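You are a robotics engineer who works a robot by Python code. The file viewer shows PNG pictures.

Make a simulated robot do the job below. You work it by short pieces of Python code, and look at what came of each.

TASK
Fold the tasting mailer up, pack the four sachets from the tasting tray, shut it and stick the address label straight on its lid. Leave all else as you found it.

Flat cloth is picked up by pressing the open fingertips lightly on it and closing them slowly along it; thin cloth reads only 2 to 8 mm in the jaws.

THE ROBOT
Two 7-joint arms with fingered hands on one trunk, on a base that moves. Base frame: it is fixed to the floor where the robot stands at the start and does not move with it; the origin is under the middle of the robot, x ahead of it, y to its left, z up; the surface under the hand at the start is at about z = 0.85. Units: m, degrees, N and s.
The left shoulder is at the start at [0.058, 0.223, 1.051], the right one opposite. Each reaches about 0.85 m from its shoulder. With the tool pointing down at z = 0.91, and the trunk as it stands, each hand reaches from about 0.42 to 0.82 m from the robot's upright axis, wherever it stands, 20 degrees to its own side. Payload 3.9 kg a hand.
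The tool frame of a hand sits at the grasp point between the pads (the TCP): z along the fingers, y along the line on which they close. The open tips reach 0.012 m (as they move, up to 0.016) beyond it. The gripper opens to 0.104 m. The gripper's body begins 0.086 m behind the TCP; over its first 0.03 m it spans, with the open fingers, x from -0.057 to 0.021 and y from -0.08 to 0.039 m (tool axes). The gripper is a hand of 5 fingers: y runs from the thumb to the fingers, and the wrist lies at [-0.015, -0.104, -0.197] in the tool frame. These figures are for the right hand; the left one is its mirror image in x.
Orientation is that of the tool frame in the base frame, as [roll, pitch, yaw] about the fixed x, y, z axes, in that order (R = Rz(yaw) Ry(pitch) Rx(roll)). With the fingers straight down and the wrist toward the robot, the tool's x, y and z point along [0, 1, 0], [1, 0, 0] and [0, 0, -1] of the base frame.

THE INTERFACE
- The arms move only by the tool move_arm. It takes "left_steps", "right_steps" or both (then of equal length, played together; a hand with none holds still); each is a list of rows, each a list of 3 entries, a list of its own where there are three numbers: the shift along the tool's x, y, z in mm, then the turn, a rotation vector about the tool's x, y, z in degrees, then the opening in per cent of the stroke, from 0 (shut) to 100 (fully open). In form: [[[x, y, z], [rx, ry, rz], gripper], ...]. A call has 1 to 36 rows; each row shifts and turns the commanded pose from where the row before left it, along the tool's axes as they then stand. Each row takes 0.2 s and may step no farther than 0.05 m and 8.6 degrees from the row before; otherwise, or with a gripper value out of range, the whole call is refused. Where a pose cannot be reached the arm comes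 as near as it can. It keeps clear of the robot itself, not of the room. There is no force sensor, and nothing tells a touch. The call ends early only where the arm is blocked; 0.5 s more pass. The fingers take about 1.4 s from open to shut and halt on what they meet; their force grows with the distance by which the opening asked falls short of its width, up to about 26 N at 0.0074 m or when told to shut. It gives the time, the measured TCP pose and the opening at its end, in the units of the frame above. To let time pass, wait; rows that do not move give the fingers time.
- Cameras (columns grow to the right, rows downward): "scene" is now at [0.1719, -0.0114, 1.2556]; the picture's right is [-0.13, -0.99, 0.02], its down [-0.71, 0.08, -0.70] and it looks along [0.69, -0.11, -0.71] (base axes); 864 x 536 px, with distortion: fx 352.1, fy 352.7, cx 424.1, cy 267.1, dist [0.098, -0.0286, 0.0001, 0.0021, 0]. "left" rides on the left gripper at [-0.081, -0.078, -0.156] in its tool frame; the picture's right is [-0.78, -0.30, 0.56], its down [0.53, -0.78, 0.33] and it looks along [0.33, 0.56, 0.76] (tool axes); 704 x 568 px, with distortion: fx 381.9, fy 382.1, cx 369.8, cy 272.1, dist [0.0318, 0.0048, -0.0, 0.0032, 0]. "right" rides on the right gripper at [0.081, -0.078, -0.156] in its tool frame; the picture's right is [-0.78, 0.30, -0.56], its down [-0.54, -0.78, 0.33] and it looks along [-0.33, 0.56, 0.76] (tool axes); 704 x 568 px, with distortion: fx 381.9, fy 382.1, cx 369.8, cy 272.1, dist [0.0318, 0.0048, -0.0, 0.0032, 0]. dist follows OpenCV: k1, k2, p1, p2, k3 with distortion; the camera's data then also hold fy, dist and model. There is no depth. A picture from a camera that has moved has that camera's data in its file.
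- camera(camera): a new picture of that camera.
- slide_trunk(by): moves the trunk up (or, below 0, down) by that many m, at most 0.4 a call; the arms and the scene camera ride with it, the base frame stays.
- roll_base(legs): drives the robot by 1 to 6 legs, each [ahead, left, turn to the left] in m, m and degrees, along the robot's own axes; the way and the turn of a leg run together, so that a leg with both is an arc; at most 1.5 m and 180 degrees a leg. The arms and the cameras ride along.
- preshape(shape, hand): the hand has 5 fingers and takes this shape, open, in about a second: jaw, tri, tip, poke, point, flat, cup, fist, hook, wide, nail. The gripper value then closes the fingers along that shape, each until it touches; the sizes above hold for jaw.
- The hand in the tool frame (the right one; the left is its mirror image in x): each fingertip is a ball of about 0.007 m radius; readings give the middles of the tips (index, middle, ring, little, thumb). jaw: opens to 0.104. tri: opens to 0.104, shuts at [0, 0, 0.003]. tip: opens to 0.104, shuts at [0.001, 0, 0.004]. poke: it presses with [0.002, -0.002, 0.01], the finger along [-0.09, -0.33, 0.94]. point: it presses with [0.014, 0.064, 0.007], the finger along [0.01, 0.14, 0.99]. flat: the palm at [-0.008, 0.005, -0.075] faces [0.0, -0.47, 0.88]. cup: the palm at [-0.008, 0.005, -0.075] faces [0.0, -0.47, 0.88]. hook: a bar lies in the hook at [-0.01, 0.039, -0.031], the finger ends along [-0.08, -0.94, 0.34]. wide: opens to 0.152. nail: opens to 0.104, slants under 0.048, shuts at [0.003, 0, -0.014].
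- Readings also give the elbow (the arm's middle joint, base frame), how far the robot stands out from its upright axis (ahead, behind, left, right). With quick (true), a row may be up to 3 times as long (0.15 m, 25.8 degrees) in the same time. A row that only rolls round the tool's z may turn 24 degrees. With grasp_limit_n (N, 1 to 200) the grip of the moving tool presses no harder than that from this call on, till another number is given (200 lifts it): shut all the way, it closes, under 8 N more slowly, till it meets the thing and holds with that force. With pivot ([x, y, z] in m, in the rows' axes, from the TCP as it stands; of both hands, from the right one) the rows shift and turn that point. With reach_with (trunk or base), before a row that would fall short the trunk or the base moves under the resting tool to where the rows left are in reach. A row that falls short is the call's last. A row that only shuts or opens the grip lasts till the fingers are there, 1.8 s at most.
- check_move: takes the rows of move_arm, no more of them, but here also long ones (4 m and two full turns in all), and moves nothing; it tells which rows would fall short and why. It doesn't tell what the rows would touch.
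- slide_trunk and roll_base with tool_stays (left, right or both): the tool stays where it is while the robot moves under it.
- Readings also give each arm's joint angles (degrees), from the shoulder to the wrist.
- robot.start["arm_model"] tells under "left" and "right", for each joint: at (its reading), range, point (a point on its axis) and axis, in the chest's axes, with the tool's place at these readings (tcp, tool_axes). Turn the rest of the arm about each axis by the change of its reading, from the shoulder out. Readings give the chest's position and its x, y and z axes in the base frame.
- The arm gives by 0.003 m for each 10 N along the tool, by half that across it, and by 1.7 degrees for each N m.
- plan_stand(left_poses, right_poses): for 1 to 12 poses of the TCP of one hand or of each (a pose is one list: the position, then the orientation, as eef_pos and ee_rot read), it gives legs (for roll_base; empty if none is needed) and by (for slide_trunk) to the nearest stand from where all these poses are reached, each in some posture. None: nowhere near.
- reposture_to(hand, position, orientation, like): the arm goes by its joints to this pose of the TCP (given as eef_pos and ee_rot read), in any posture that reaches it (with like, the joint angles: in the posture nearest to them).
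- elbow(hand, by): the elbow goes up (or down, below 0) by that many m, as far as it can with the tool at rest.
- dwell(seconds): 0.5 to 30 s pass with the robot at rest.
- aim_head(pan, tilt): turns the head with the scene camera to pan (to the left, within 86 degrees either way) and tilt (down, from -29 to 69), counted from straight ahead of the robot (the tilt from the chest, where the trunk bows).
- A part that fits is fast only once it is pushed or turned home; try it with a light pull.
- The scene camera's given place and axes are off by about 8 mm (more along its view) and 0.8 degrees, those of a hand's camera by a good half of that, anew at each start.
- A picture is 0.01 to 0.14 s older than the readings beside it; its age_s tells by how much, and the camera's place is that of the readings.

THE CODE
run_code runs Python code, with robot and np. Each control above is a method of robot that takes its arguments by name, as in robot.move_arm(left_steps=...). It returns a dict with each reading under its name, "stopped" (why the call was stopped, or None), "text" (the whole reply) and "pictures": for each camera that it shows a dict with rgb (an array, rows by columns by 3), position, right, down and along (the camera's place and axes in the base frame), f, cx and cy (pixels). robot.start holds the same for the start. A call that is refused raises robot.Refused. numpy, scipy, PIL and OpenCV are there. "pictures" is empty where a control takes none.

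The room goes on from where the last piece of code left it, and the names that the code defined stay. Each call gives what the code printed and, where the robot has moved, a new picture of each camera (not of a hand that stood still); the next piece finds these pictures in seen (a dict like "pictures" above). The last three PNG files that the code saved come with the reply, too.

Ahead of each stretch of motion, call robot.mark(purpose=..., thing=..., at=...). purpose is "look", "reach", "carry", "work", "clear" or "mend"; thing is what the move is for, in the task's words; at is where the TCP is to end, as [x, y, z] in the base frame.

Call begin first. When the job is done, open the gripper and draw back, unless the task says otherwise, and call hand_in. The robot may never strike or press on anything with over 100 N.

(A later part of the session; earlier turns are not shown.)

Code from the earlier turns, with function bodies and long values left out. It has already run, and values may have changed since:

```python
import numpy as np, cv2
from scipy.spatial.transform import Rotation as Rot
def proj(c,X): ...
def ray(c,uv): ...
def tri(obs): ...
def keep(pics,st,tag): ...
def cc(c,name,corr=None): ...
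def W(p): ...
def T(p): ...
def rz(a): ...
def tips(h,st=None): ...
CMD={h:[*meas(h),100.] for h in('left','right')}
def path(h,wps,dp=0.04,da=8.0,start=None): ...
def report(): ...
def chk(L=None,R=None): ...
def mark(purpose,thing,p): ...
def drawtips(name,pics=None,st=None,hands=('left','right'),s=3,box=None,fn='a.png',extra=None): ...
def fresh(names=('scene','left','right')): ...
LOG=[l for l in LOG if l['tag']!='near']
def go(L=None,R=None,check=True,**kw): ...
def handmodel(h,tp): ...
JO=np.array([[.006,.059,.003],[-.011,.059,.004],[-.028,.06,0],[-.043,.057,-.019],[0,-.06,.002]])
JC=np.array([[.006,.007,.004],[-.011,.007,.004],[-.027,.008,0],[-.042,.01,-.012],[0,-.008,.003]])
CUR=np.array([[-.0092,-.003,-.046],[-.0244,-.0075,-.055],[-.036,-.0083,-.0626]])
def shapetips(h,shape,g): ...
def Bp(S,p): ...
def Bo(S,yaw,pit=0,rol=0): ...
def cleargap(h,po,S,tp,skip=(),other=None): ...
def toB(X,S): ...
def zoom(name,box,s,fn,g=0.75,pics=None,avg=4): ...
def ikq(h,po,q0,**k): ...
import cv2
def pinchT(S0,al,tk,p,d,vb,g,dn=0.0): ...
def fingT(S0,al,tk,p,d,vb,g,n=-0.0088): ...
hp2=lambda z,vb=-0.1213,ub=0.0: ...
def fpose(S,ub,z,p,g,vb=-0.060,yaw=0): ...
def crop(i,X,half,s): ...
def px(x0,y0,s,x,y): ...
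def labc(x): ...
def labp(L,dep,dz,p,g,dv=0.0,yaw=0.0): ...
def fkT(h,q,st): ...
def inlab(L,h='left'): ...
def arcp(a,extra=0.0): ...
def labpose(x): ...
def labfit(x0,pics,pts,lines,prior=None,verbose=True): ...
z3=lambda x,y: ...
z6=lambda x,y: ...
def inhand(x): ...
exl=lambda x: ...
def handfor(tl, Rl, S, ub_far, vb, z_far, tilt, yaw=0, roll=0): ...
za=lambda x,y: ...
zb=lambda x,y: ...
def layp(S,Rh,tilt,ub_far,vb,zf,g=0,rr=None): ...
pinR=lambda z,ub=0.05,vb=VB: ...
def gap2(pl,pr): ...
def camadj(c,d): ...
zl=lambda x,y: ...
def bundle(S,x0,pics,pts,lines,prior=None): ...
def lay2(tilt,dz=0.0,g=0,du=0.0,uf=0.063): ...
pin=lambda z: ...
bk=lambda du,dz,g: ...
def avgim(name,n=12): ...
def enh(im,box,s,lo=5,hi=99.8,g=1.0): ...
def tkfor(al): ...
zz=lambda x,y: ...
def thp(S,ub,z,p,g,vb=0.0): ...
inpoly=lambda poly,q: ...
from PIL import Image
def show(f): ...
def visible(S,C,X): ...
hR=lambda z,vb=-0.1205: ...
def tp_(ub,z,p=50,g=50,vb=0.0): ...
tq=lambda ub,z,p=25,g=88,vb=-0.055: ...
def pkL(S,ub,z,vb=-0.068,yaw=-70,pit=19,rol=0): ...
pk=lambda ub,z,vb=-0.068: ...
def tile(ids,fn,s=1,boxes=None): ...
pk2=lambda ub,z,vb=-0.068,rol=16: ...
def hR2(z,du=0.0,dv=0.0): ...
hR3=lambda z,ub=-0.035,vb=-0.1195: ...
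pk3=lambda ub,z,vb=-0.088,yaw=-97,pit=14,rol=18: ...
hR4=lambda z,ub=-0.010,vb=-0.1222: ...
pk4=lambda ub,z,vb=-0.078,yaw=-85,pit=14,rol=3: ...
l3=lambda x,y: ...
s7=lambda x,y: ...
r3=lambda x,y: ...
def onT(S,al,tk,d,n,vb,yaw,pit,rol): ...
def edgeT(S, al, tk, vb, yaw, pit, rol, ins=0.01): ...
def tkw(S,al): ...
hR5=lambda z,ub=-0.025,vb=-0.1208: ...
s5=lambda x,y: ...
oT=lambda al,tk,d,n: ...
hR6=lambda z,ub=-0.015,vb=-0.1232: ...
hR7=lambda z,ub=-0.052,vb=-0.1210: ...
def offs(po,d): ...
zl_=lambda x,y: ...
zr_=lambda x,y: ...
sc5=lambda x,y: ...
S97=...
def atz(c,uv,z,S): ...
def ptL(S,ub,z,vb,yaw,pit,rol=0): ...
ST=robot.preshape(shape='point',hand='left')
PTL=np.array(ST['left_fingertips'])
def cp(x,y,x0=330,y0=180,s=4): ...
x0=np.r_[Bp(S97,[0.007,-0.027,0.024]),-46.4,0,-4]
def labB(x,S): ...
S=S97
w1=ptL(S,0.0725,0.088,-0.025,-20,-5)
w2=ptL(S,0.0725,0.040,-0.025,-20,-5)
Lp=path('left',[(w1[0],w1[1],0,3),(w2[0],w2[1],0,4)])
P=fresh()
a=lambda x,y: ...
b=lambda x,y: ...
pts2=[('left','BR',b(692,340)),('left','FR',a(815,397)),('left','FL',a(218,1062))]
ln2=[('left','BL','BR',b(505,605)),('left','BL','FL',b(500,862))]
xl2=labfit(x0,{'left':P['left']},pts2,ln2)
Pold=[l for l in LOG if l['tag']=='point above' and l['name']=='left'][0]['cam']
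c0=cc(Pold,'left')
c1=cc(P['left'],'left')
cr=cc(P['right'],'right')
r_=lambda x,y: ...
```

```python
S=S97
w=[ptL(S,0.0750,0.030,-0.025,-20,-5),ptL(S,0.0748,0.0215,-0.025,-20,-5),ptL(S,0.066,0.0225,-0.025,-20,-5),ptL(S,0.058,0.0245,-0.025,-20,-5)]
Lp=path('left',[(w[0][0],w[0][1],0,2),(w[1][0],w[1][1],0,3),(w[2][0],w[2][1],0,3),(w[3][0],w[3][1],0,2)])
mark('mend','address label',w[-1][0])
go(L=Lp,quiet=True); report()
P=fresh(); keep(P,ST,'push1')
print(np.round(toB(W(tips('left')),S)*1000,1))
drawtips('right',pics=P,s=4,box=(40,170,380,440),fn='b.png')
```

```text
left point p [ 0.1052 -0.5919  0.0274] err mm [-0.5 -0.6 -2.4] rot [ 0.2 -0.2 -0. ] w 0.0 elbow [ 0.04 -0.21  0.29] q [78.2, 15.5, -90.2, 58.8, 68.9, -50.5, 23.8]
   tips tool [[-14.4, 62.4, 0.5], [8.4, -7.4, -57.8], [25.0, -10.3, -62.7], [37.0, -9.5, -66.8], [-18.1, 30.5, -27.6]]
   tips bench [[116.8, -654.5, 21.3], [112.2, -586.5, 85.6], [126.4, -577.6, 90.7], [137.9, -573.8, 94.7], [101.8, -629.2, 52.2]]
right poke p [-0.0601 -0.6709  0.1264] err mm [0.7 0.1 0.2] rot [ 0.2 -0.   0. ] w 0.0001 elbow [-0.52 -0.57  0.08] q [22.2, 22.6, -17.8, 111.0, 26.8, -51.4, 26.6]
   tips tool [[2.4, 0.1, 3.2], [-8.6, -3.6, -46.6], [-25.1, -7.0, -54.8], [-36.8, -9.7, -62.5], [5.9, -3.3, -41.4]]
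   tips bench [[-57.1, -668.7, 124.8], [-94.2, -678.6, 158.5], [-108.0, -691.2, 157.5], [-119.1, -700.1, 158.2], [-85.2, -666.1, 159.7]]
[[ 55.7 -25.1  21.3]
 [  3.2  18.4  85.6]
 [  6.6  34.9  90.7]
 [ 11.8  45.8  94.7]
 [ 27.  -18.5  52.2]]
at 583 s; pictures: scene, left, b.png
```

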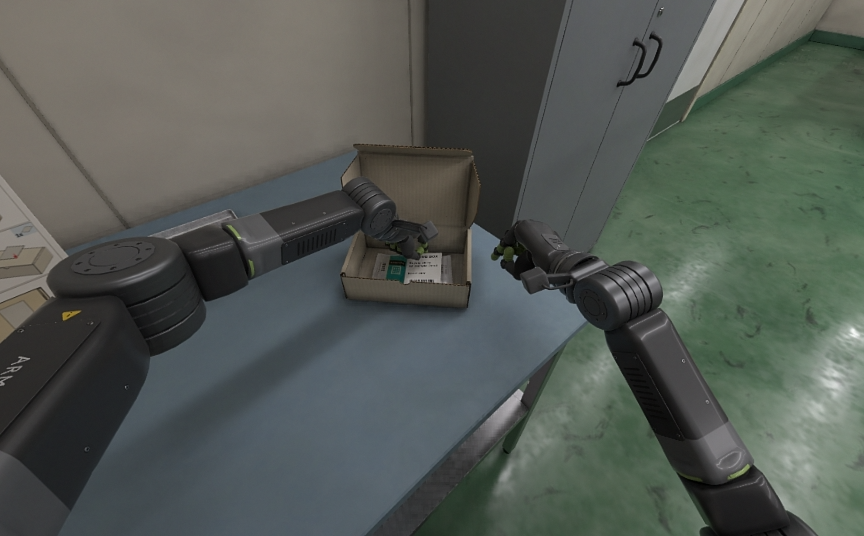

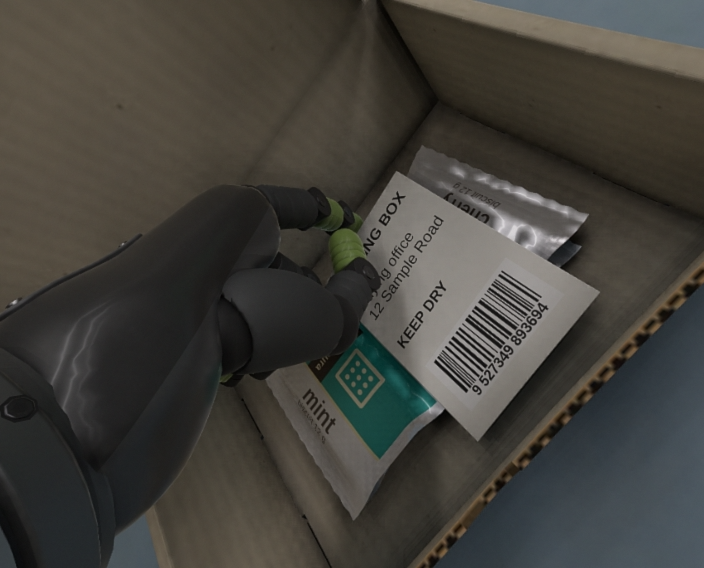

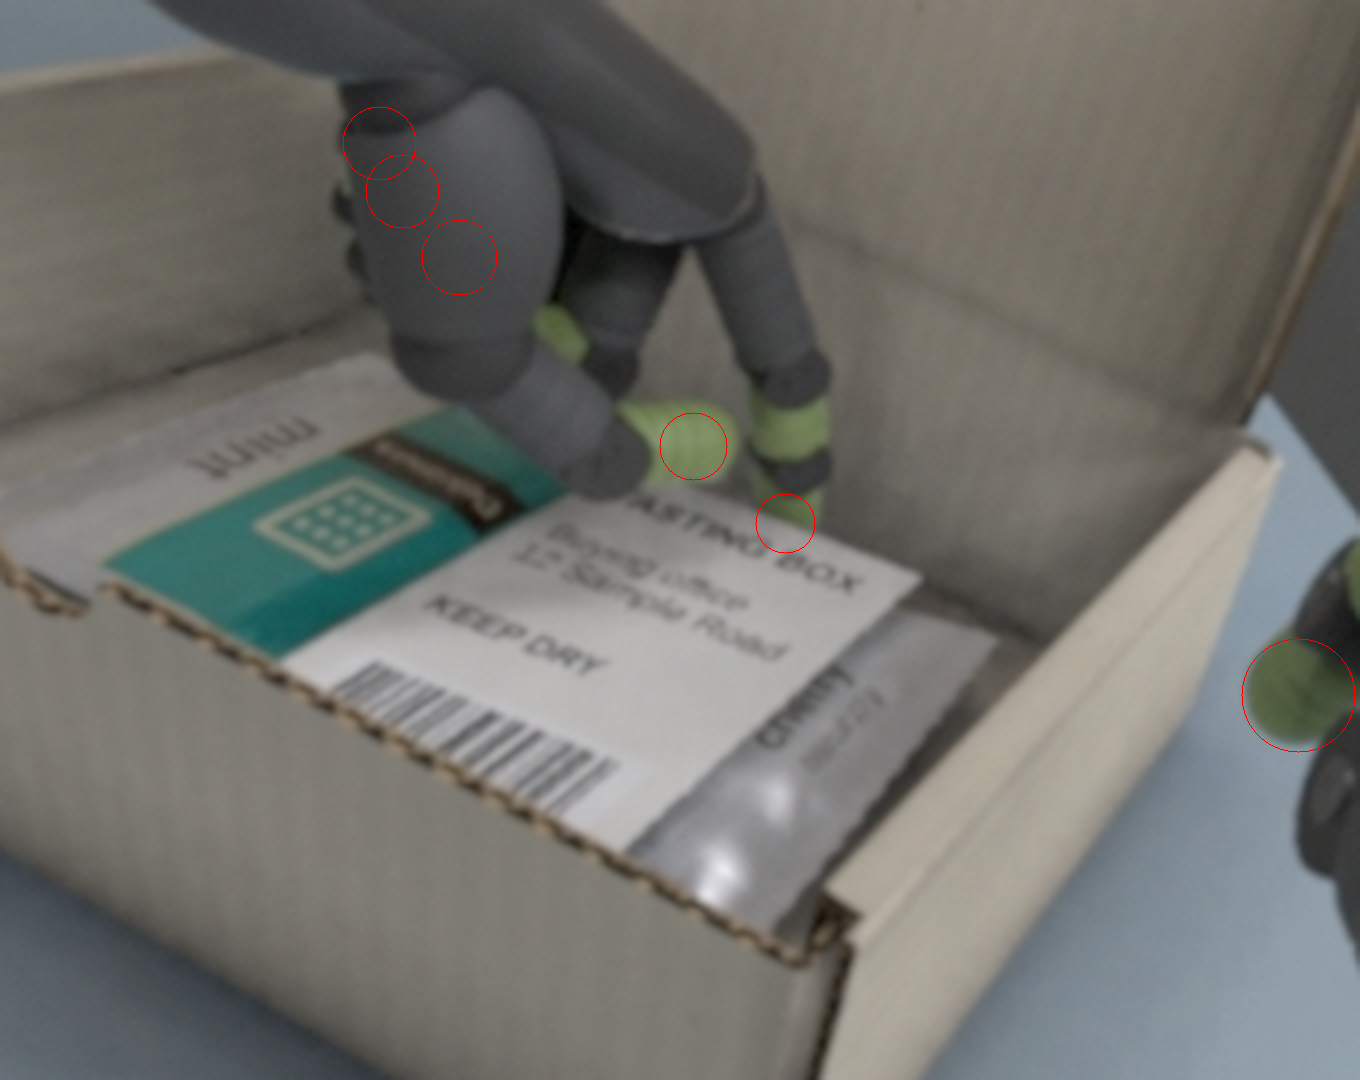

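```python
def corner(im,uv,win=4):
    g=cv2.cvtColor(im,cv2.COLOR_RGB2GRAY).astype(np.float32)
    c=np.array([[uv]],np.float32); cv2.cornerSubPix(g,c,(win,win),(-1,-1),(3,50,0.01)); return tuple(c[0,0].astype(float))
im=P['left']['rgb']
pts3=[('left',k,corner(im,uv)) for k,uv in [('BR',(397,171)),('FR',(599,292)),('FL',(477,441))]]; print(pts3)
xl3=labfit(xl2,{'left':P['left']},pts3,[('left','BL','FL',(362,324))]); print(labB(xl3,S97))
c1=cc(P['left'],'left')
for nm,uv,z in [('mint near-left',(355,519),0.018),('cherry near-right',(589,214),0.022),('cherry far-right',(421,146),0.022),('lower near-right',(581,246),0.008),('mint near-right',(444,411),0.017),('floorcorner',(438,102),0.003)]:
    print(nm,np.round(atz(c1,uv,z,S97),1))
zoom('left',(330,120,640,470),4,'a.png')
```

```text
[('left', 'BR', (np.float64(396.1488342285156), np.float64(170.34970092773438))), ('left', 'FR', (np.float64(599.7111206054688), np.float64(291.5516662597656))), ('left', 'FL', (np.float64(477.4848937988281), np.float64(441.1416931152344)))]
[ 7.41000e-02 -6.11100e-01  1.97000e-02 -4.42659e+01 -6.26200e-01
 -4.65170e+00] [-0.3  0.3  0.3  0.1 -0.3 -0.2  0.2] sd [3.0000e-04 3.0000e-04 8.0000e-04 2.7020e-01 1.0677e+00 1.8407e+00]
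{'FL': [-64.4, 9.9, 15.9], 'FR': [-61.6, -66.5, 22.2], 'BL': [51.2, 14.2, 17.2], 'BR': [53.9, -62.2, 23.4]}
mint near-left [-48.8  77.   18. ]
cherry near-right [-39.6 -89.6  22. ]
cherry far-right [ 51.5 -80.5  22. ]
lower near-right [-41.9 -80.6   8. ]
mint near-right [-47.1  11.6  17. ]
floorcorner [  78.  -112.2    3. ]
at 583 s; pictures: a.png
```

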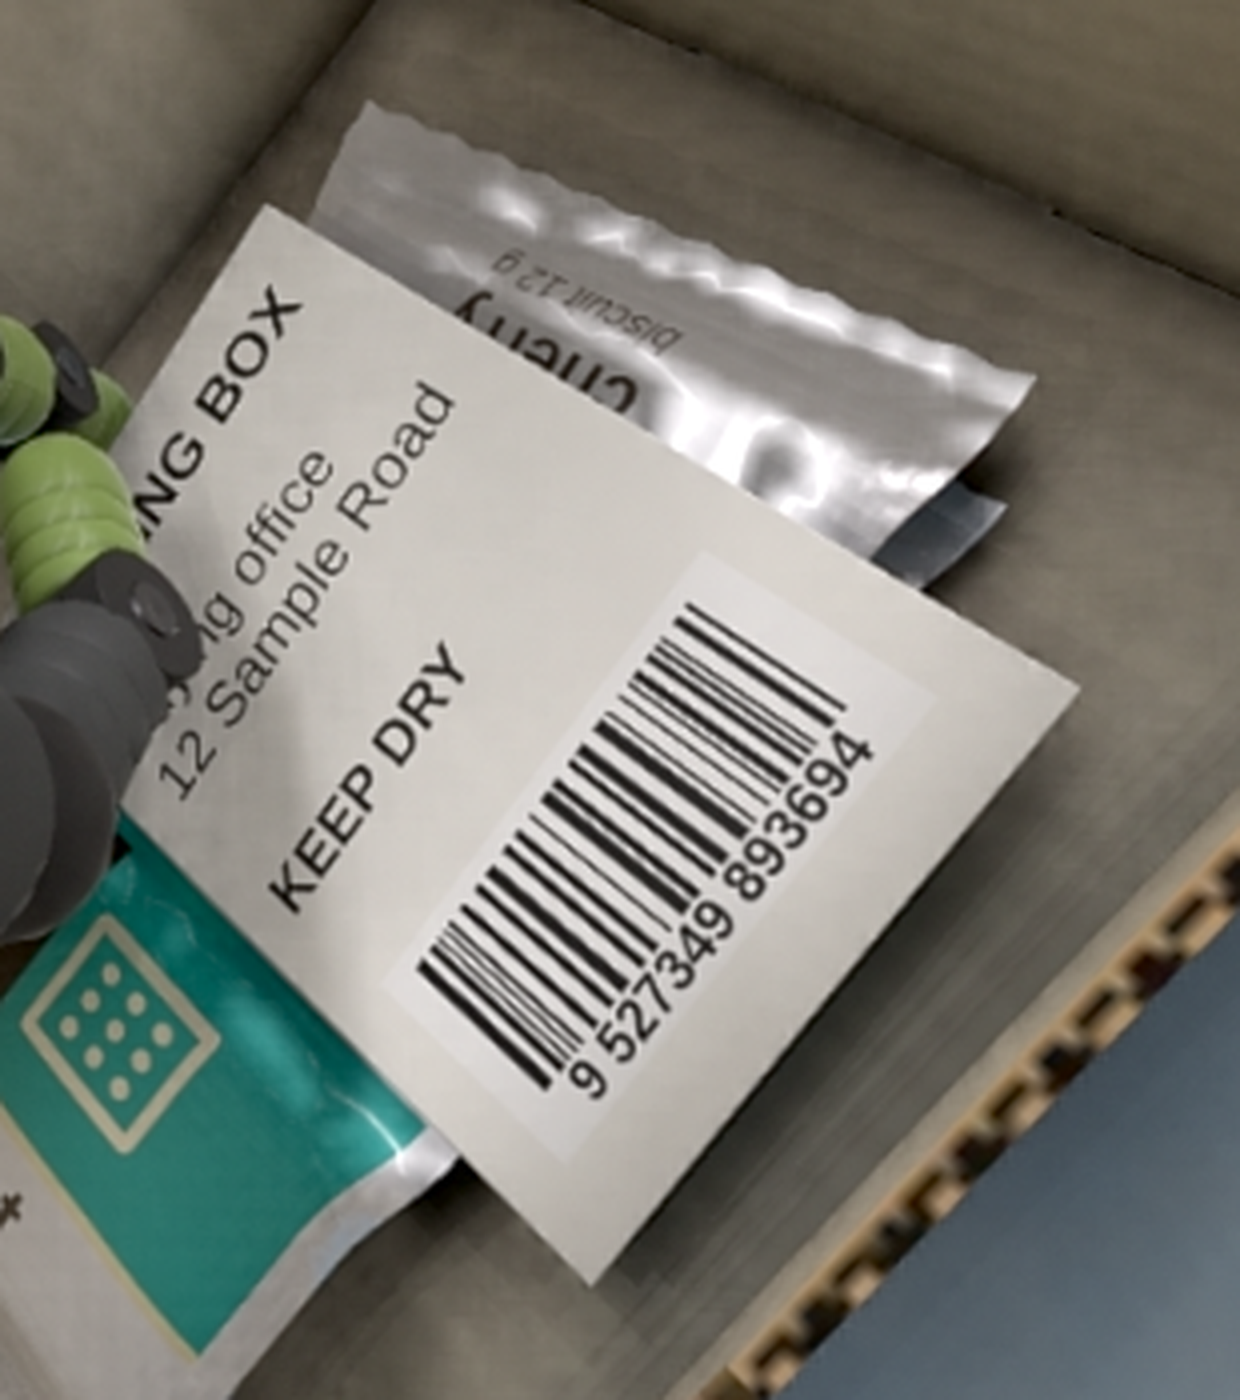

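```python
w=[ptL(S,0.0545,0.027,-0.0265,-20,-5),ptL(S,0.0485,0.0285,-0.0265,-20,-5)]
Lp=path('left',[(w[0][0],w[0][1],0,1),(w[1][0],w[1][1],0,2)])
go(L=Lp,quiet=True)
P=fresh(); keep(P,ST,'push2')
print(np.round(toB(W(tips('left')),S)*1000,1))
zoom('left',(330,120,640,470),4,'a.png')
```

```text
[[ 47.1 -25.1  25.5]
 [ -5.7  18.3  88.6]
 [ -2.3  34.7  93.6]
 [  2.9  45.6  97.6]
 [ 18.1 -18.8  55.2]]
at 584 s; pictures: scene, left, a.png
```

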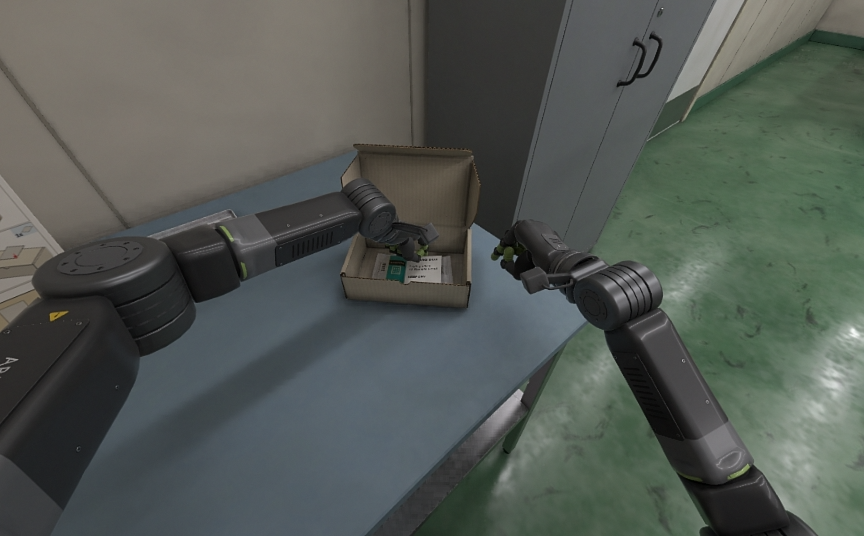

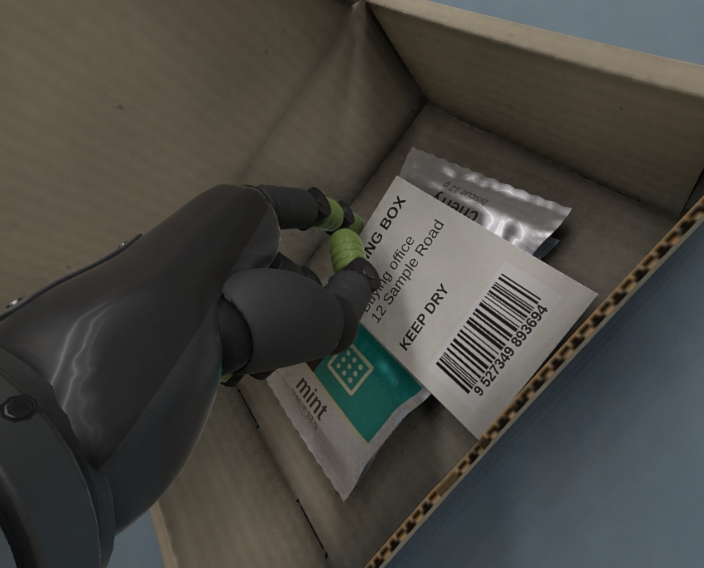

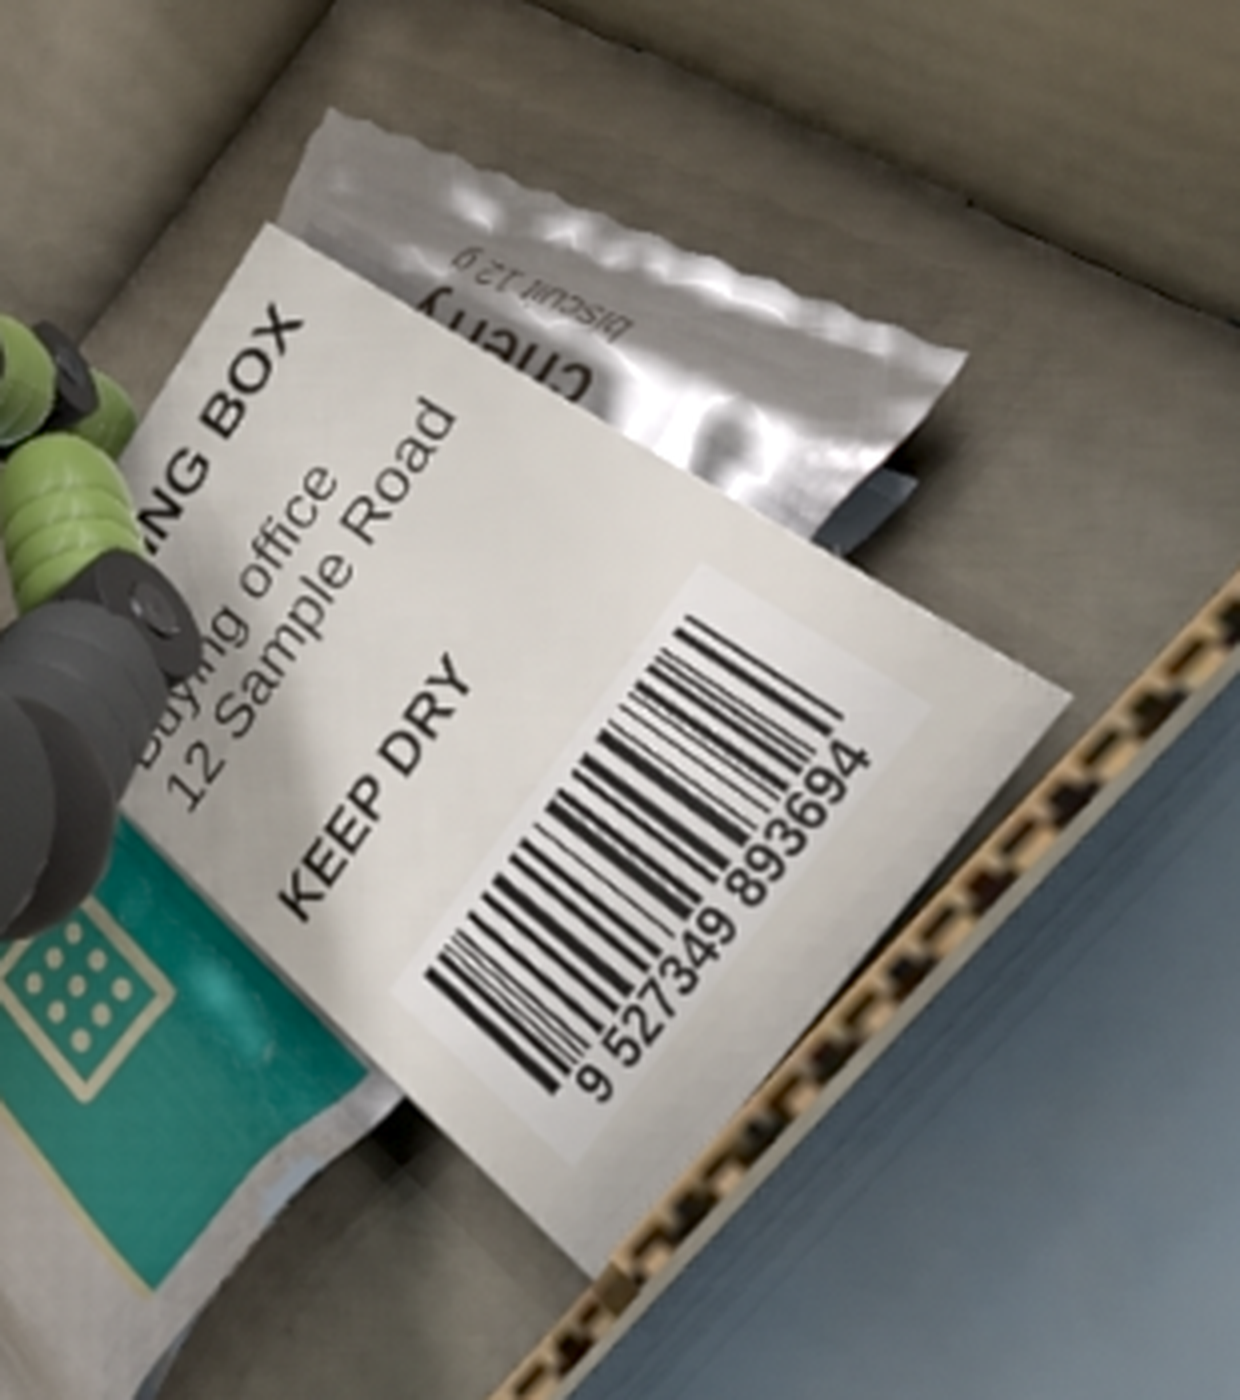

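```python
b=lambda x,y:cp(x,y,330,120,4)
xl4=labfit(xl3,{'left':P['left']},[('left','BR',b(270,222)),('left','FR',b(1074,696))],[('left','BL','FL',b(122,808)),('left','BL','FL',b(592,1280)),('left','FR','FL',b(790,1057)),('left','BL','BR',b(140,425))]); print(labB(xl4,S97))
c1=cc(P['left'],'left')
for nm,uv,z in [('mint near-left',(345,500),0.018),('cherry near-right',b(968,352),0.021),('cherry far-right',b(330,107),0.021),('lower near-right',b(918,480),0.008),('mint near-right',b(408,1100),0.016),('floorcorner',(427,103),0.003),('front top',b(900,960),0.0755)]:
    print(nm,np.round(atz(c1,uv,z,S97),1))
print(JO,JC,CUR)
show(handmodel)
tr=[l for l in LOG if l['st']['left_shape']=='tri' or l['st']['right_shape']=='tri']; print(len(tr))
```

```text
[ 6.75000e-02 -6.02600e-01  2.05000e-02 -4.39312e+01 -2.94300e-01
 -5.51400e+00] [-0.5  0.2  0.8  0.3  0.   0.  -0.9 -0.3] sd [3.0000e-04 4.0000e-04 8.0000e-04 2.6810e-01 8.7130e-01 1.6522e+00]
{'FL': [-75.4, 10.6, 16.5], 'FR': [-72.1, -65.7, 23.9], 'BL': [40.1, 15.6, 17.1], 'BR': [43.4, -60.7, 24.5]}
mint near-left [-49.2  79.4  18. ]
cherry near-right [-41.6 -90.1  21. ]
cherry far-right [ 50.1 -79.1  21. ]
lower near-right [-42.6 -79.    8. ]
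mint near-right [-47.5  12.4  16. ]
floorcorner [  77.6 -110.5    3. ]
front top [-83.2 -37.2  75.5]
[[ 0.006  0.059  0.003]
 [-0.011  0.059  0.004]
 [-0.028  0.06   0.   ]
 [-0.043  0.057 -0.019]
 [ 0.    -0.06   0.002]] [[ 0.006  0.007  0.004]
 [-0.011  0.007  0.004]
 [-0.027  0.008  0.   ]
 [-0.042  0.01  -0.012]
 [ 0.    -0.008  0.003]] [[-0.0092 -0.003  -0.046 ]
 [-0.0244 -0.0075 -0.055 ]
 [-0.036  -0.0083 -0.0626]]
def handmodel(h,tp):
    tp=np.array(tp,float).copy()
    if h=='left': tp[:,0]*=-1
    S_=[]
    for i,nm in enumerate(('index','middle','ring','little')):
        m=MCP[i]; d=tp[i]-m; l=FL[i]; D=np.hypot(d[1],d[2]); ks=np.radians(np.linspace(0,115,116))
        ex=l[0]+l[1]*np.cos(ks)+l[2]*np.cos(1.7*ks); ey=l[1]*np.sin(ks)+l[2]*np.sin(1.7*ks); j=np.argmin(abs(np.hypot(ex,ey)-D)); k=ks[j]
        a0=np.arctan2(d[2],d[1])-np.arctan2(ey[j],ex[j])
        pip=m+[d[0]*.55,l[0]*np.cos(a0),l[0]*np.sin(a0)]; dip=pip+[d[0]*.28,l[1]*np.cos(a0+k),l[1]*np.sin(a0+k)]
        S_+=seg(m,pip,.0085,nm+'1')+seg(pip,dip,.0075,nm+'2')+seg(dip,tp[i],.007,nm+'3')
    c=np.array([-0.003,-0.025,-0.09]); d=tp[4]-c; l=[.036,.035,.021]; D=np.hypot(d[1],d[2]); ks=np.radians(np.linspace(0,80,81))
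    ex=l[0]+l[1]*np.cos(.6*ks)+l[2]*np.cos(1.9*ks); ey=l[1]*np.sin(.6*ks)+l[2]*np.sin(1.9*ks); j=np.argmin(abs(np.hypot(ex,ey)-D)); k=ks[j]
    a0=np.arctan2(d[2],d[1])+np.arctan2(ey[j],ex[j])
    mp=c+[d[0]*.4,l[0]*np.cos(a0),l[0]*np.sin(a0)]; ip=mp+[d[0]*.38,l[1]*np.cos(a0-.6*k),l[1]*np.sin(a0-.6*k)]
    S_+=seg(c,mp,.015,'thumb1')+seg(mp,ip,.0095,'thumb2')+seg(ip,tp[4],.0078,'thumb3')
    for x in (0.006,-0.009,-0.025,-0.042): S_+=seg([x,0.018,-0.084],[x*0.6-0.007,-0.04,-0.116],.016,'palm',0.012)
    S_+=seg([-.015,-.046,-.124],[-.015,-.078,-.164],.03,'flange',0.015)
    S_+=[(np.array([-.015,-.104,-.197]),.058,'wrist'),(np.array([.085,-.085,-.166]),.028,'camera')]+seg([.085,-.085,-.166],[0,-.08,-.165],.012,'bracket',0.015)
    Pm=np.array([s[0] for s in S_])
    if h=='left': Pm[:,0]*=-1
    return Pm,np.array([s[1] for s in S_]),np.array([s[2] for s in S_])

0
at 584 s; pictures: none, as the robot has not moved
```

```python
for i,l in enumerate(LOG):
    st=l['st']
    for h in ('left','right'):
        if st[h+'_shape'] in('jaw','tip','nail') and 0.055<st[h+'_gripper_width']<0.11 and l['name']!='scene': print(i,l['name'],l['tag'],h,st[h+'_shape'],st[h+'_gripper_width'])
for g in (74,90):
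    Pm,r,n=handmodel('right',shapetips('right','jaw',g))
    for nm in ('thumb3','thumb2','index3','index2'):
        X=Pm[n==nm]; d=X[-1]-X[0]; print(g,nm,np.round(X[0]*1000,1),np.round(X[-1]*1000,1),round(np.degrees(np.arctan2(d[1],d[2])),1))
```

```text
1 right start left jaw 0.1037
1 right start right jaw 0.1035
2 left start left jaw 0.1037
2 left start right jaw 0.1035
4 right raised left jaw 0.1037
4 right raised right jaw 0.1035
5 left raised left jaw 0.1037
5 left raised right jaw 0.1035
7 left near left jaw 0.1037
8 right near left jaw 0.1037
10 right corners right nail 0.0987
11 left corners right nail 0.0987
16 left pulledF right nail 0.0892
17 right pulledF right nail 0.0892
43 left lockedR2 left jaw 0.0977
44 right lockedR2 left jaw 0.0977
55 left bothlocked left jaw 0.0828
56 right bothlocked left jaw 0.0828
58 left toTray left jaw 0.0829
59 right toTray left jaw 0.0829
61 left atTray left jaw 0.0829
62 right atTray left jaw 0.0829
64 left hoverPlum left jaw 0.0829
65 right hoverPlum left jaw 0.0829
70 left hoverSesame left jaw 0.072
71 right hoverSesame left jaw 0.072
73 left hoverSesame2 left jaw 0.0729
74 right hoverSesame2 left jaw 0.0729
79 left sesameFlat left jaw 0.0863
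80 right sesameFlat left jaw 0.0863
82 left sesameRail left jaw 0.0853
83 right sesameRail left jaw 0.0853
88 left cradle1 left jaw 0.0857
89 right cradle1 left jaw 0.0857
91 left ses_in left jaw 0.0802
92 right ses_in left jaw 0.0802
94 left two_in left jaw 0.0864
95 right two_in left jaw 0.0864
97 left over_cherry left jaw 0.0881
98 right over_cherry left jaw 0.0881
100 left over_mint left jaw 0.0814
101 right over_mint left jaw 0.0814
103 left four_in left jaw 0.077
104 right four_in left jaw 0.077
106 left square left jaw 0.0636
106 left square right jaw 0.0976
107 right square left jaw 0.0636
107 right square right jaw 0.0976
74 thumb3 [ -0.7 -41.1 -20.8] [  0.  -46.5   2.3] -13.1
74 thumb2 [ -1.8 -33.2 -54.9] [ -0.7 -41.1 -20.8] -13.1
74 index3 [  6.3  51.6 -11.5] [ 6.  45.5  3.3] -22.4
74 index2 [  6.9  51.8 -35.5] [  6.3  51.6 -11.5] -0.6
90 thumb3 [ -0.7 -46.9 -22.4] [  0.  -54.8   2.1] -17.9
90 thumb2 [ -1.8 -36.1 -55.7] [ -0.7 -46.9 -22.4] -17.9
90 index3 [  6.3  56.5 -12.6] [ 6.  53.8  3.1] -9.9
90 index2 [  6.9  53.4 -36.4] [  6.3  56.5 -12.6] 7.6
at 584 s; pictures: none, as the robot has not moved
```

```python
ims=[]
for i in (104,71,74,92,101,103):
    l=LOG[i]; c=cc(l['cam'],l['name']); st=l['st']
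    tp=W(tips('left',st)); uv=proj(c,tp); print(i,l['name'],np.round(uv[[0,4]]).tolist())
    ims.append(np.clip(255*(c['rgb']/255.)**0.7,0,255).astype(np.uint8))
Image.fromarray(np.vstack([np.hstack(ims[:3]),np.hstack(ims[3:])])).save('a.png')
```

```text
104 right [[-10.0, -59.0], [-90.0, -139.0]]
71 right [[95.0, -137.0], [54.0, -154.0]]
74 right [[91.0, -128.0], [50.0, -144.0]]
92 right [[96.0, 36.0], [53.0, -24.0]]
101 right [[-10000.0, -10000.0], [-10000.0, -10000.0]]
103 left [[356.0, 259.0], [400.0, 427.0]]
at 584 s; pictures: none, as the robot has not moved
```

```python
def overlay_hand(i,h,box,s,fn):
    l=LOG[i]; c=cc(l['cam'],l['name']); st=l['st']
    p=T(np.array(st[h+'_eef_pos'])); 
    Rm=Rot.from_euler('xyz',st[h+'_ee_rot'],degrees=True).as_matrix()
    Pm,r,n=handmodel(h,st[h+'_fingertips']); X=np.array(st[h+'_eef_pos'])+Pm@Rm.T
    x0,y0,x1,y1=box
    big=np.array(Image.fromarray(c['rgb'][y0:y1,x0:x1]).resize(((x1-x0)*s,(y1-y0)*s),Image.LANCZOS)); big=np.clip(255*(big/255.)**0.6,0,255).astype(np.uint8)
    for nm in ('thumb1','thumb2','thumb3','index1','index2','index3'):
        for k in (0,-1):
            t=X[n==nm][k]; uv=proj(c,t)[0]; rr=r[n==nm][k]/np.dot(t-c['position'],c['along'])*c['f']
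            cv2.circle(big,(int((uv[0]-x0+.5)*s),int((uv[1]-y0+.5)*s)),int(abs(rr)*s),(255,0,0),1)
    Image.fromarray(big).save(fn); print(np.round(np.array(st[h+'_fingertips'])*1000,1).tolist())
overlay_hand(103,'left',(100,150,480,568),3,'a.png')
overlay_hand(70,'left',(100,150,480,568),3,'b.png')
for i in (43,44,55,56,106,107,4,5): 
    l=LOG[i]; c=cc(l['cam'],l['name'])
    for h in ('left','right'):
        if h!=l['name']: print(i,l['name'],h,l['st'][h+'_shape'],l['st'][h+'_gripper_width'],np.round(proj(c,W(tips(h,l['st'])))[[0,4]]).tolist())
```

```text
[[-6.1, 44.4, 3.5], [10.6, 45.8, 3.0], [26.8, 46.4, -0.4], [42.9, 44.8, -13.1], [1.3, -46.2, 2.4]]
[[-5.6, 41.8, 3.9], [10.6, 43.1, 3.8], [27.2, 43.0, 0.3], [43.0, 45.7, -13.0], [0.0, -42.9, 3.2]]
43 left right poke 0.0 [[396.0, 73.0], [374.0, 10.0]]
44 right left jaw 0.0977 [[433.0, 152.0], [403.0, 65.0]]
55 left right poke 0.0 [[420.0, -126.0], [415.0, -189.0]]
56 right left jaw 0.0828 [[139.0, -136.0], [78.0, -190.0]]
106 left right jaw 0.0976 [[351.0, -293.0], [455.0, -362.0]]
107 right left jaw 0.0636 [[-50.0, -189.0], [-148.0, -281.0]]
4 right left jaw 0.1037 [[-10000.0, -10000.0], [-10000.0, -10000.0]]
5 left right jaw 0.1035 [[-10000.0, -10000.0], [-10000.0, -10000.0]]
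at 584 s; pictures: a.png, b.png
```

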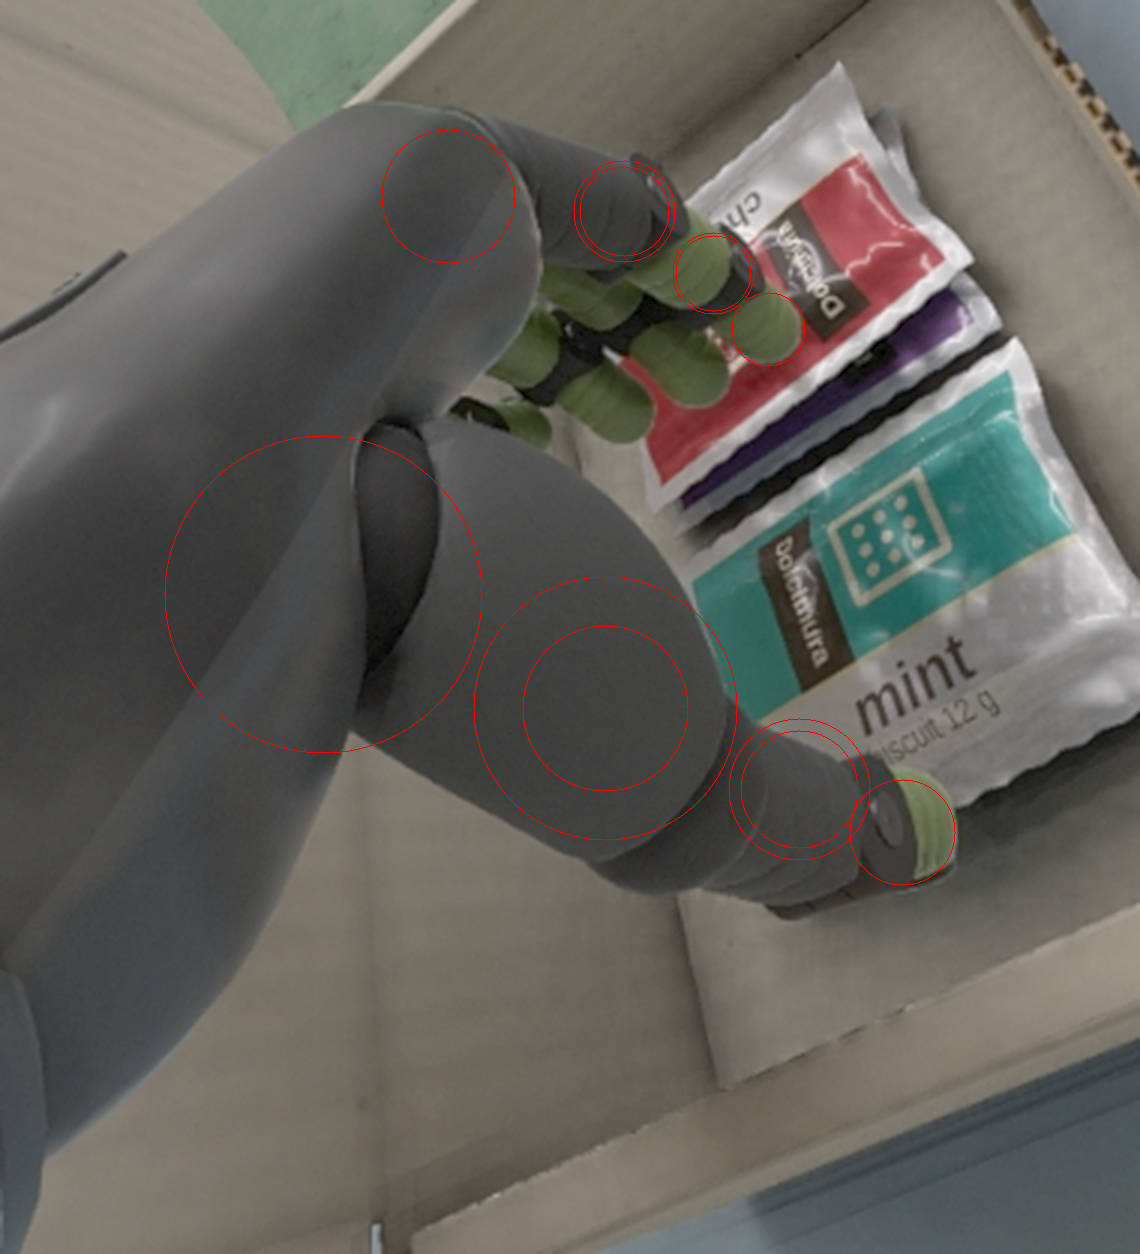

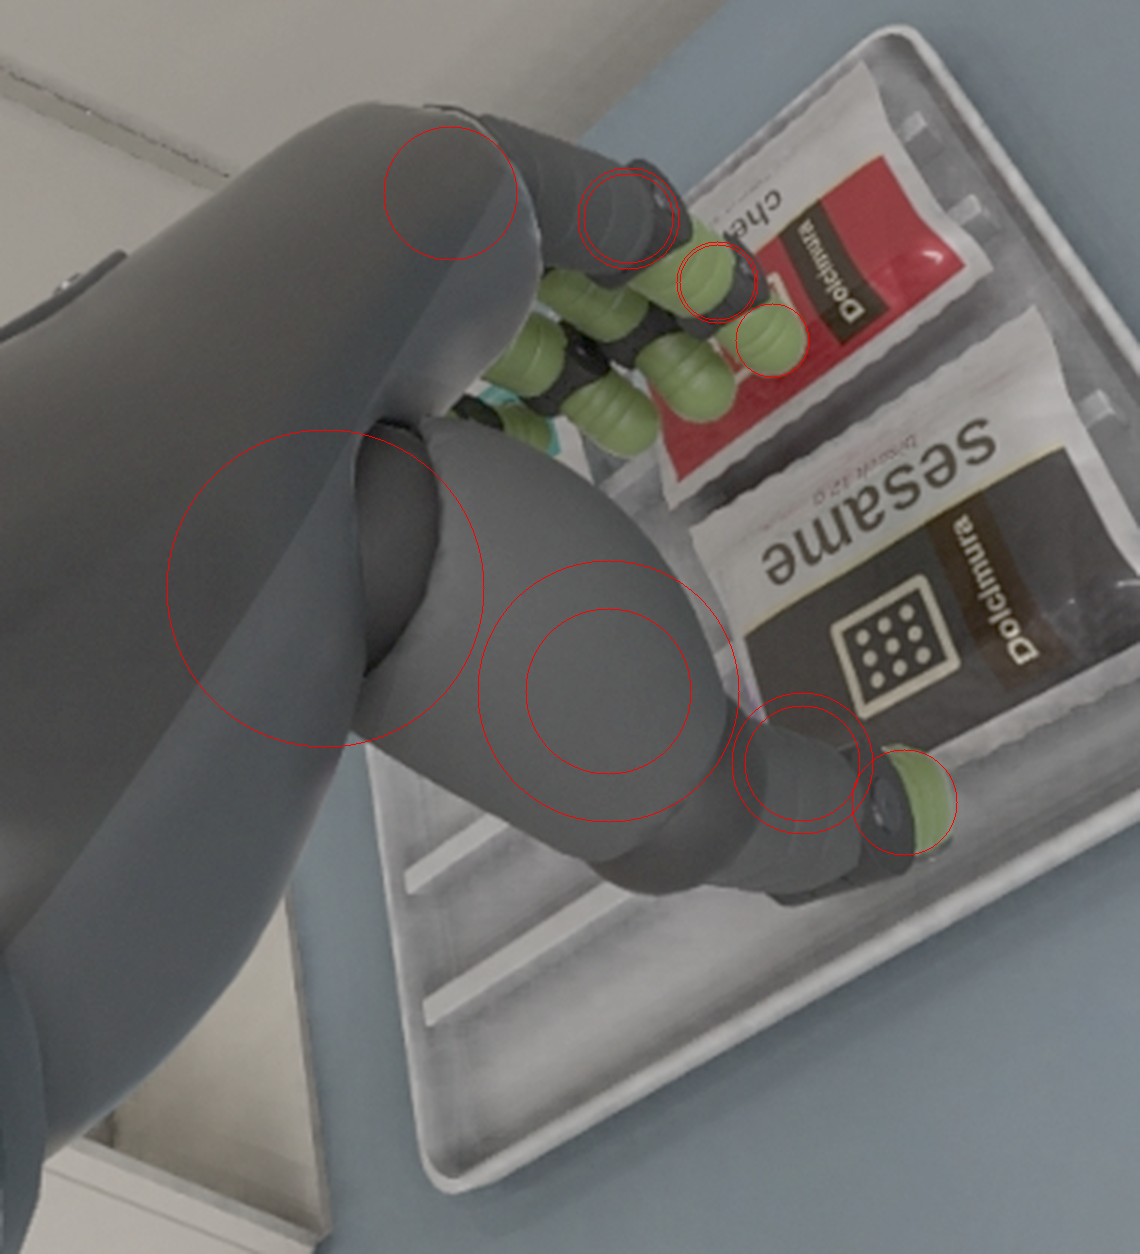

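```python
def toolx(i,h,uv,x):
    l=LOG[i]; c=cc(l['cam'],l['name']); st=l['st']; Rm=Rot.from_euler('xyz',st[h+'_ee_rot'],degrees=True).as_matrix()
    o=(c['position']-np.array(st[h+'_eef_pos']))@Rm; d=ray(c,uv)[0]@Rm
    return np.round((o+d*(x-o[0])/d[0])*1000,1)
q=lambda x,y:cp(x,y,100,150,3)
for x in (-0.0085,-0.0095,-0.0105): print('IP disc',toolx(103,'left',q(890,822),x),toolx(70,'left',q(884,808),x))
print('tip',toolx(103,'left',q(900,828),0.0),toolx(70,'left',q(900,802),0.0))
print('index DIP disc',toolx(103,'left',q(745,265),-0.014),'tip',toolx(103,'left',q(768,328),-0.006),'PIP disc',toolx(103,'left',q(660,190),-0.0155))
l=LOG[44]; Image.fromarray(np.clip(255*(l['cam']['rgb'][0:260,280:560]/255.)**0.6,0,255).astype(np.uint8)).resize((1120,1040),Image.LANCZOS).save('a.png')
```

```text
IP disc [ -8.5 -49.3 -19. ] [ -8.5 -48.1 -19.6]
IP disc [ -9.5 -49.7 -20.9] [ -9.5 -48.5 -21.5]
IP disc [-10.5 -50.2 -22.8] [-10.5 -49.  -23.4]
tip [  0.  -46.2  -0.5] [  0.  -42.9   1.9]
index DIP disc [-14.   45.5 -13.5] tip [-6.  44.8  3.6] PIP disc [-15.5  48.  -36.9]
at 584 s; pictures: a.png
```

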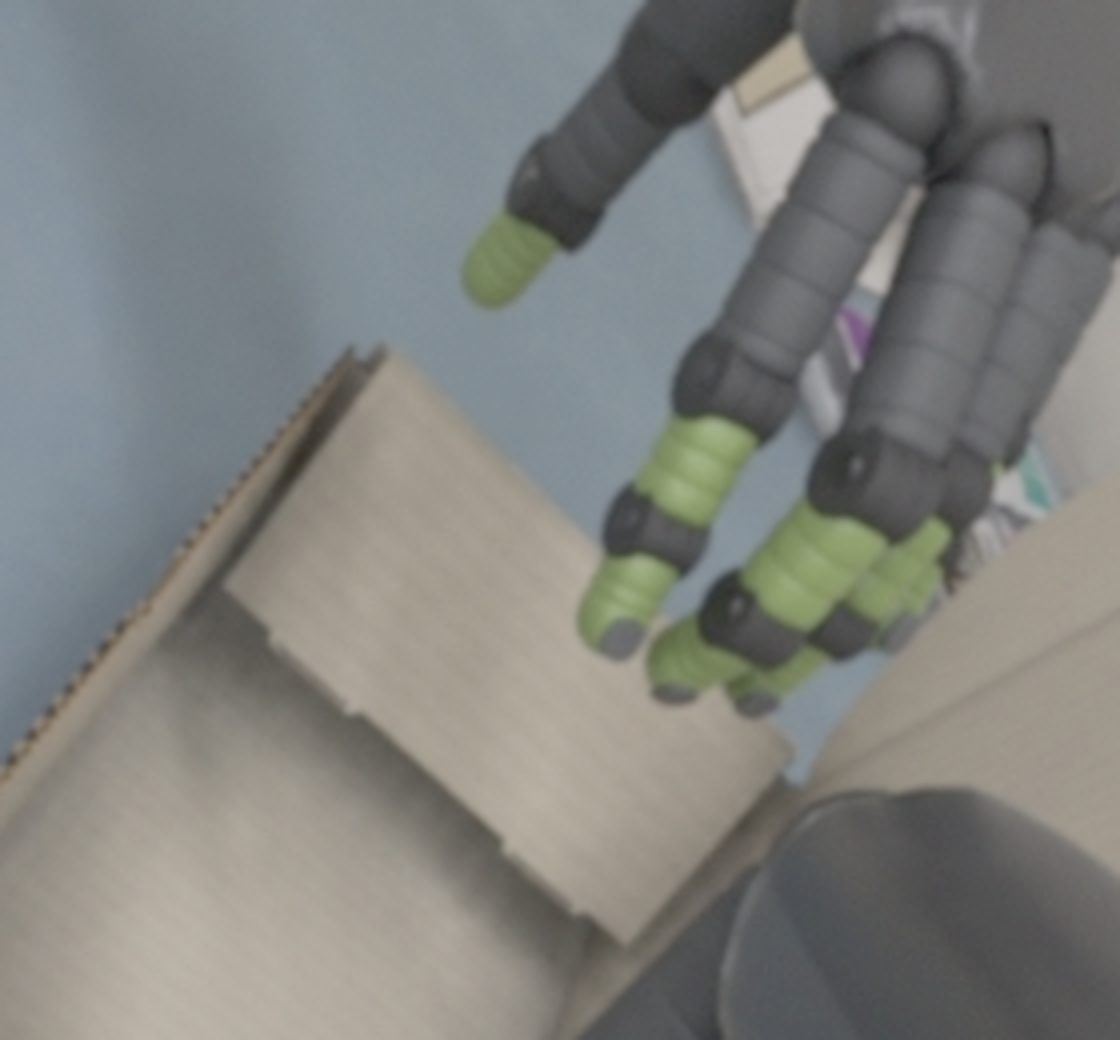

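```python
S99=dict(S97); d=rz(S97['yaw'])@np.array([0.002,0.001,0]); S99['u']+=d[0]; S99['v']+=d[1]; S99['front']=85.5
TRI=shapetips('left','jaw',88); TRI[2:4]=[[0.0244,-0.0075,-0.055],[0.036,-0.0083,-0.0626]]
q=np.array(ST['left_joint angles'],float)
for rol in (-4,-2,0,2,4):
    po=[Bp(S97,[-0.0625,-0.0275,0.020]),Bo(S97,-87.5,5,rol),88]
    r=ikq('left',po,[80,22,-76,69,99,-55,-62])
    print(rol,cleargap('left',po,S99,TRI,skip=[('thumb3','base')]),cleargap('left',po,S99,TRI,skip=[('thumb3','base'),('index3','front')]),np.round(r[0]),np.round(r[1],4),np.round(r[2],2),np.round(r[4]))
w1=ptL(S97,0.051,0.031,-0.0265,-20,-5); w2=ptL(S97,0.05,0.07,-0.0265,-22,-5)
hov=[Bp(S97,[-0.055,-0.0275,0.095]),Bo(S97,-87.5,5,-2),0]
Lp=path('left',[(w1[0],w1[1],0,1),(w2[0],w2[1],0,2),(hov[0],hov[1],0)])
for p in Lp: print(cleargap('left',p,S99,PTL),np.round(toB(W(p[0]+p[1]@PTL[0]),S97),3))
chk(L=Lp)
```

```text
-4 (6, 'thumb3|front') (6, 'thumb3|front') [ 70.   9. -70.  39. 106. -72. -73.] 0.0033 [ 0.01 -0.23  0.25] 32.0
-2 (6, 'thumb3|front') (6, 'thumb3|front') [ 69.  11. -71.  43. 106. -70. -72.] 0.0037 [ 0.02 -0.22  0.25] 34.0
0 (6, 'thumb1|front') (6, 'thumb1|front') [ 69.  13. -71.  47. 104. -67. -71.] 0.0009 [ 0.02 -0.21  0.24] 36.0
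2 (4, 'thumb1|front') (4, 'thumb1|front') [ 68.  15. -72.  51. 104. -65. -71.] 0.004 [ 0.02 -0.2   0.24] 38.0
4 (2, 'thumb1|front') (2, 'thumb1|front') [ 68.  16. -72.  54. 103. -63. -70.] 0.0043 [ 0.03 -0.2   0.24] 39.0
(24, 'index3|base') [ 0.051 -0.026  0.031]
(29, 'index2|back') [ 0.051 -0.027  0.05 ]
(32, 'index3|back') [ 0.05  -0.026  0.07 ]
(43, 'index3|back') [ 0.039 -0.037  0.073]
(55, 'index3|back') [ 0.028 -0.048  0.077]
(48, 'index3|inR') [ 0.015 -0.057  0.08 ]
(40, 'index3|inR') [ 0.003 -0.066  0.084]
(34, 'index3|inR') [-0.011 -0.073  0.088]
(29, 'index3|inR') [-0.024 -0.08   0.091]
(26, 'index3|inR') [-0.038 -0.085  0.095]
(25, 'index3|inR') [-0.052 -0.089  0.098]
(24, 'index3|front') [-0.066 -0.093  0.101]
every row is in reach
left fingertips at the last pose, as now bent (base frame): [[0.317, -0.568, 0.951], [0.395, -0.559, 1.001], [0.405, -0.572, 1.005], [0.41, -0.583, 1.009], [0.346, -0.551, 0.975]]
at 584 s; pictures: scene
```

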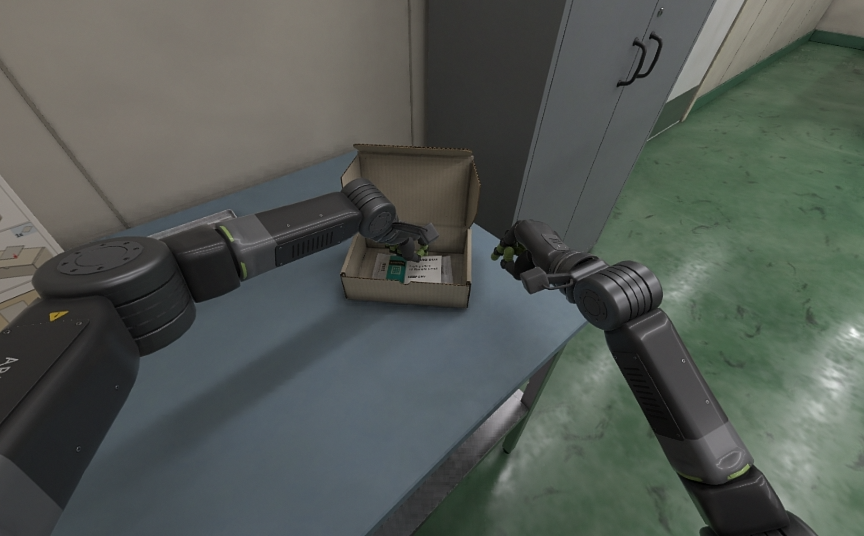

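```python
hov=[Bp(S97,[-0.058,-0.0275,0.088]),Bo(S97,-87.5,5,-1),0]
Lp=path('left',[(w1[0],w1[1],0,1),(w2[0],w2[1],0,2),(hov[0],hov[1],0)])
mark('mend','address label',hov[0])
go(L=Lp,quiet=True)
ST=robot.preshape(shape='tri',hand='left'); CMD['left'][2]=100
report()
P=fresh(); keep(P,ST,'tri hover')
print(np.round(toB(W(tips('left')),S97)*1000,1))
zoom('left',(260,130,560,480),4,'a.png')
```

```text
left tri p [ 0.0369 -0.5741  0.0884] err mm [ 0.2 -0.2  0.4] rot [-0.2  0.  -0.1] w 0.0926 elbow [ 0.03 -0.21  0.28] q [75.3, 14.9, -72.3, 51.1, 107.8, -71.0, -65.2]
   tips tool [[-9.3, 59.1, 2.8], [8.7, 50.7, 4.1], [25.1, -7.9, -57.1], [36.3, -9.6, -63.8], [-1.5, -54.5, 2.4]]
   tips bench [[-10.7, -610.3, 91.1], [8.0, -616.8, 88.8], [64.8, -582.7, 144.1], [74.5, -588.9, 150.4], [73.2, -534.0, 81.1]]
right poke p [-0.06   -0.671   0.1264] err mm [0.7 0.  0.2] rot [ 0.2 -0.1  0.1] w 0.0001 elbow [-0.52 -0.57  0.08] q [22.1, 22.6, -17.8, 110.9, 26.8, -51.2, 26.5]
   tips tool [[2.4, 0.1, 3.2], [-8.6, -3.6, -46.6], [-25.1, -7.0, -54.8], [-36.8, -9.7, -62.5], [5.9, -3.3, -41.4]]
   tips bench [[-57.1, -668.8, 124.8], [-94.2, -678.6, 158.6], [-108.0, -691.3, 157.6], [-119.1, -700.2, 158.3], [-85.1, -666.2, 159.7]]
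[[-64.3 -87.   91.1]
 [-46.8 -77.9  88.8]
 [-32.2 -13.3 144.1]
 [-21.  -10.5 150.4]
 [-61.7  26.4  81.1]]
at 590 s; pictures: scene, left, a.png
```

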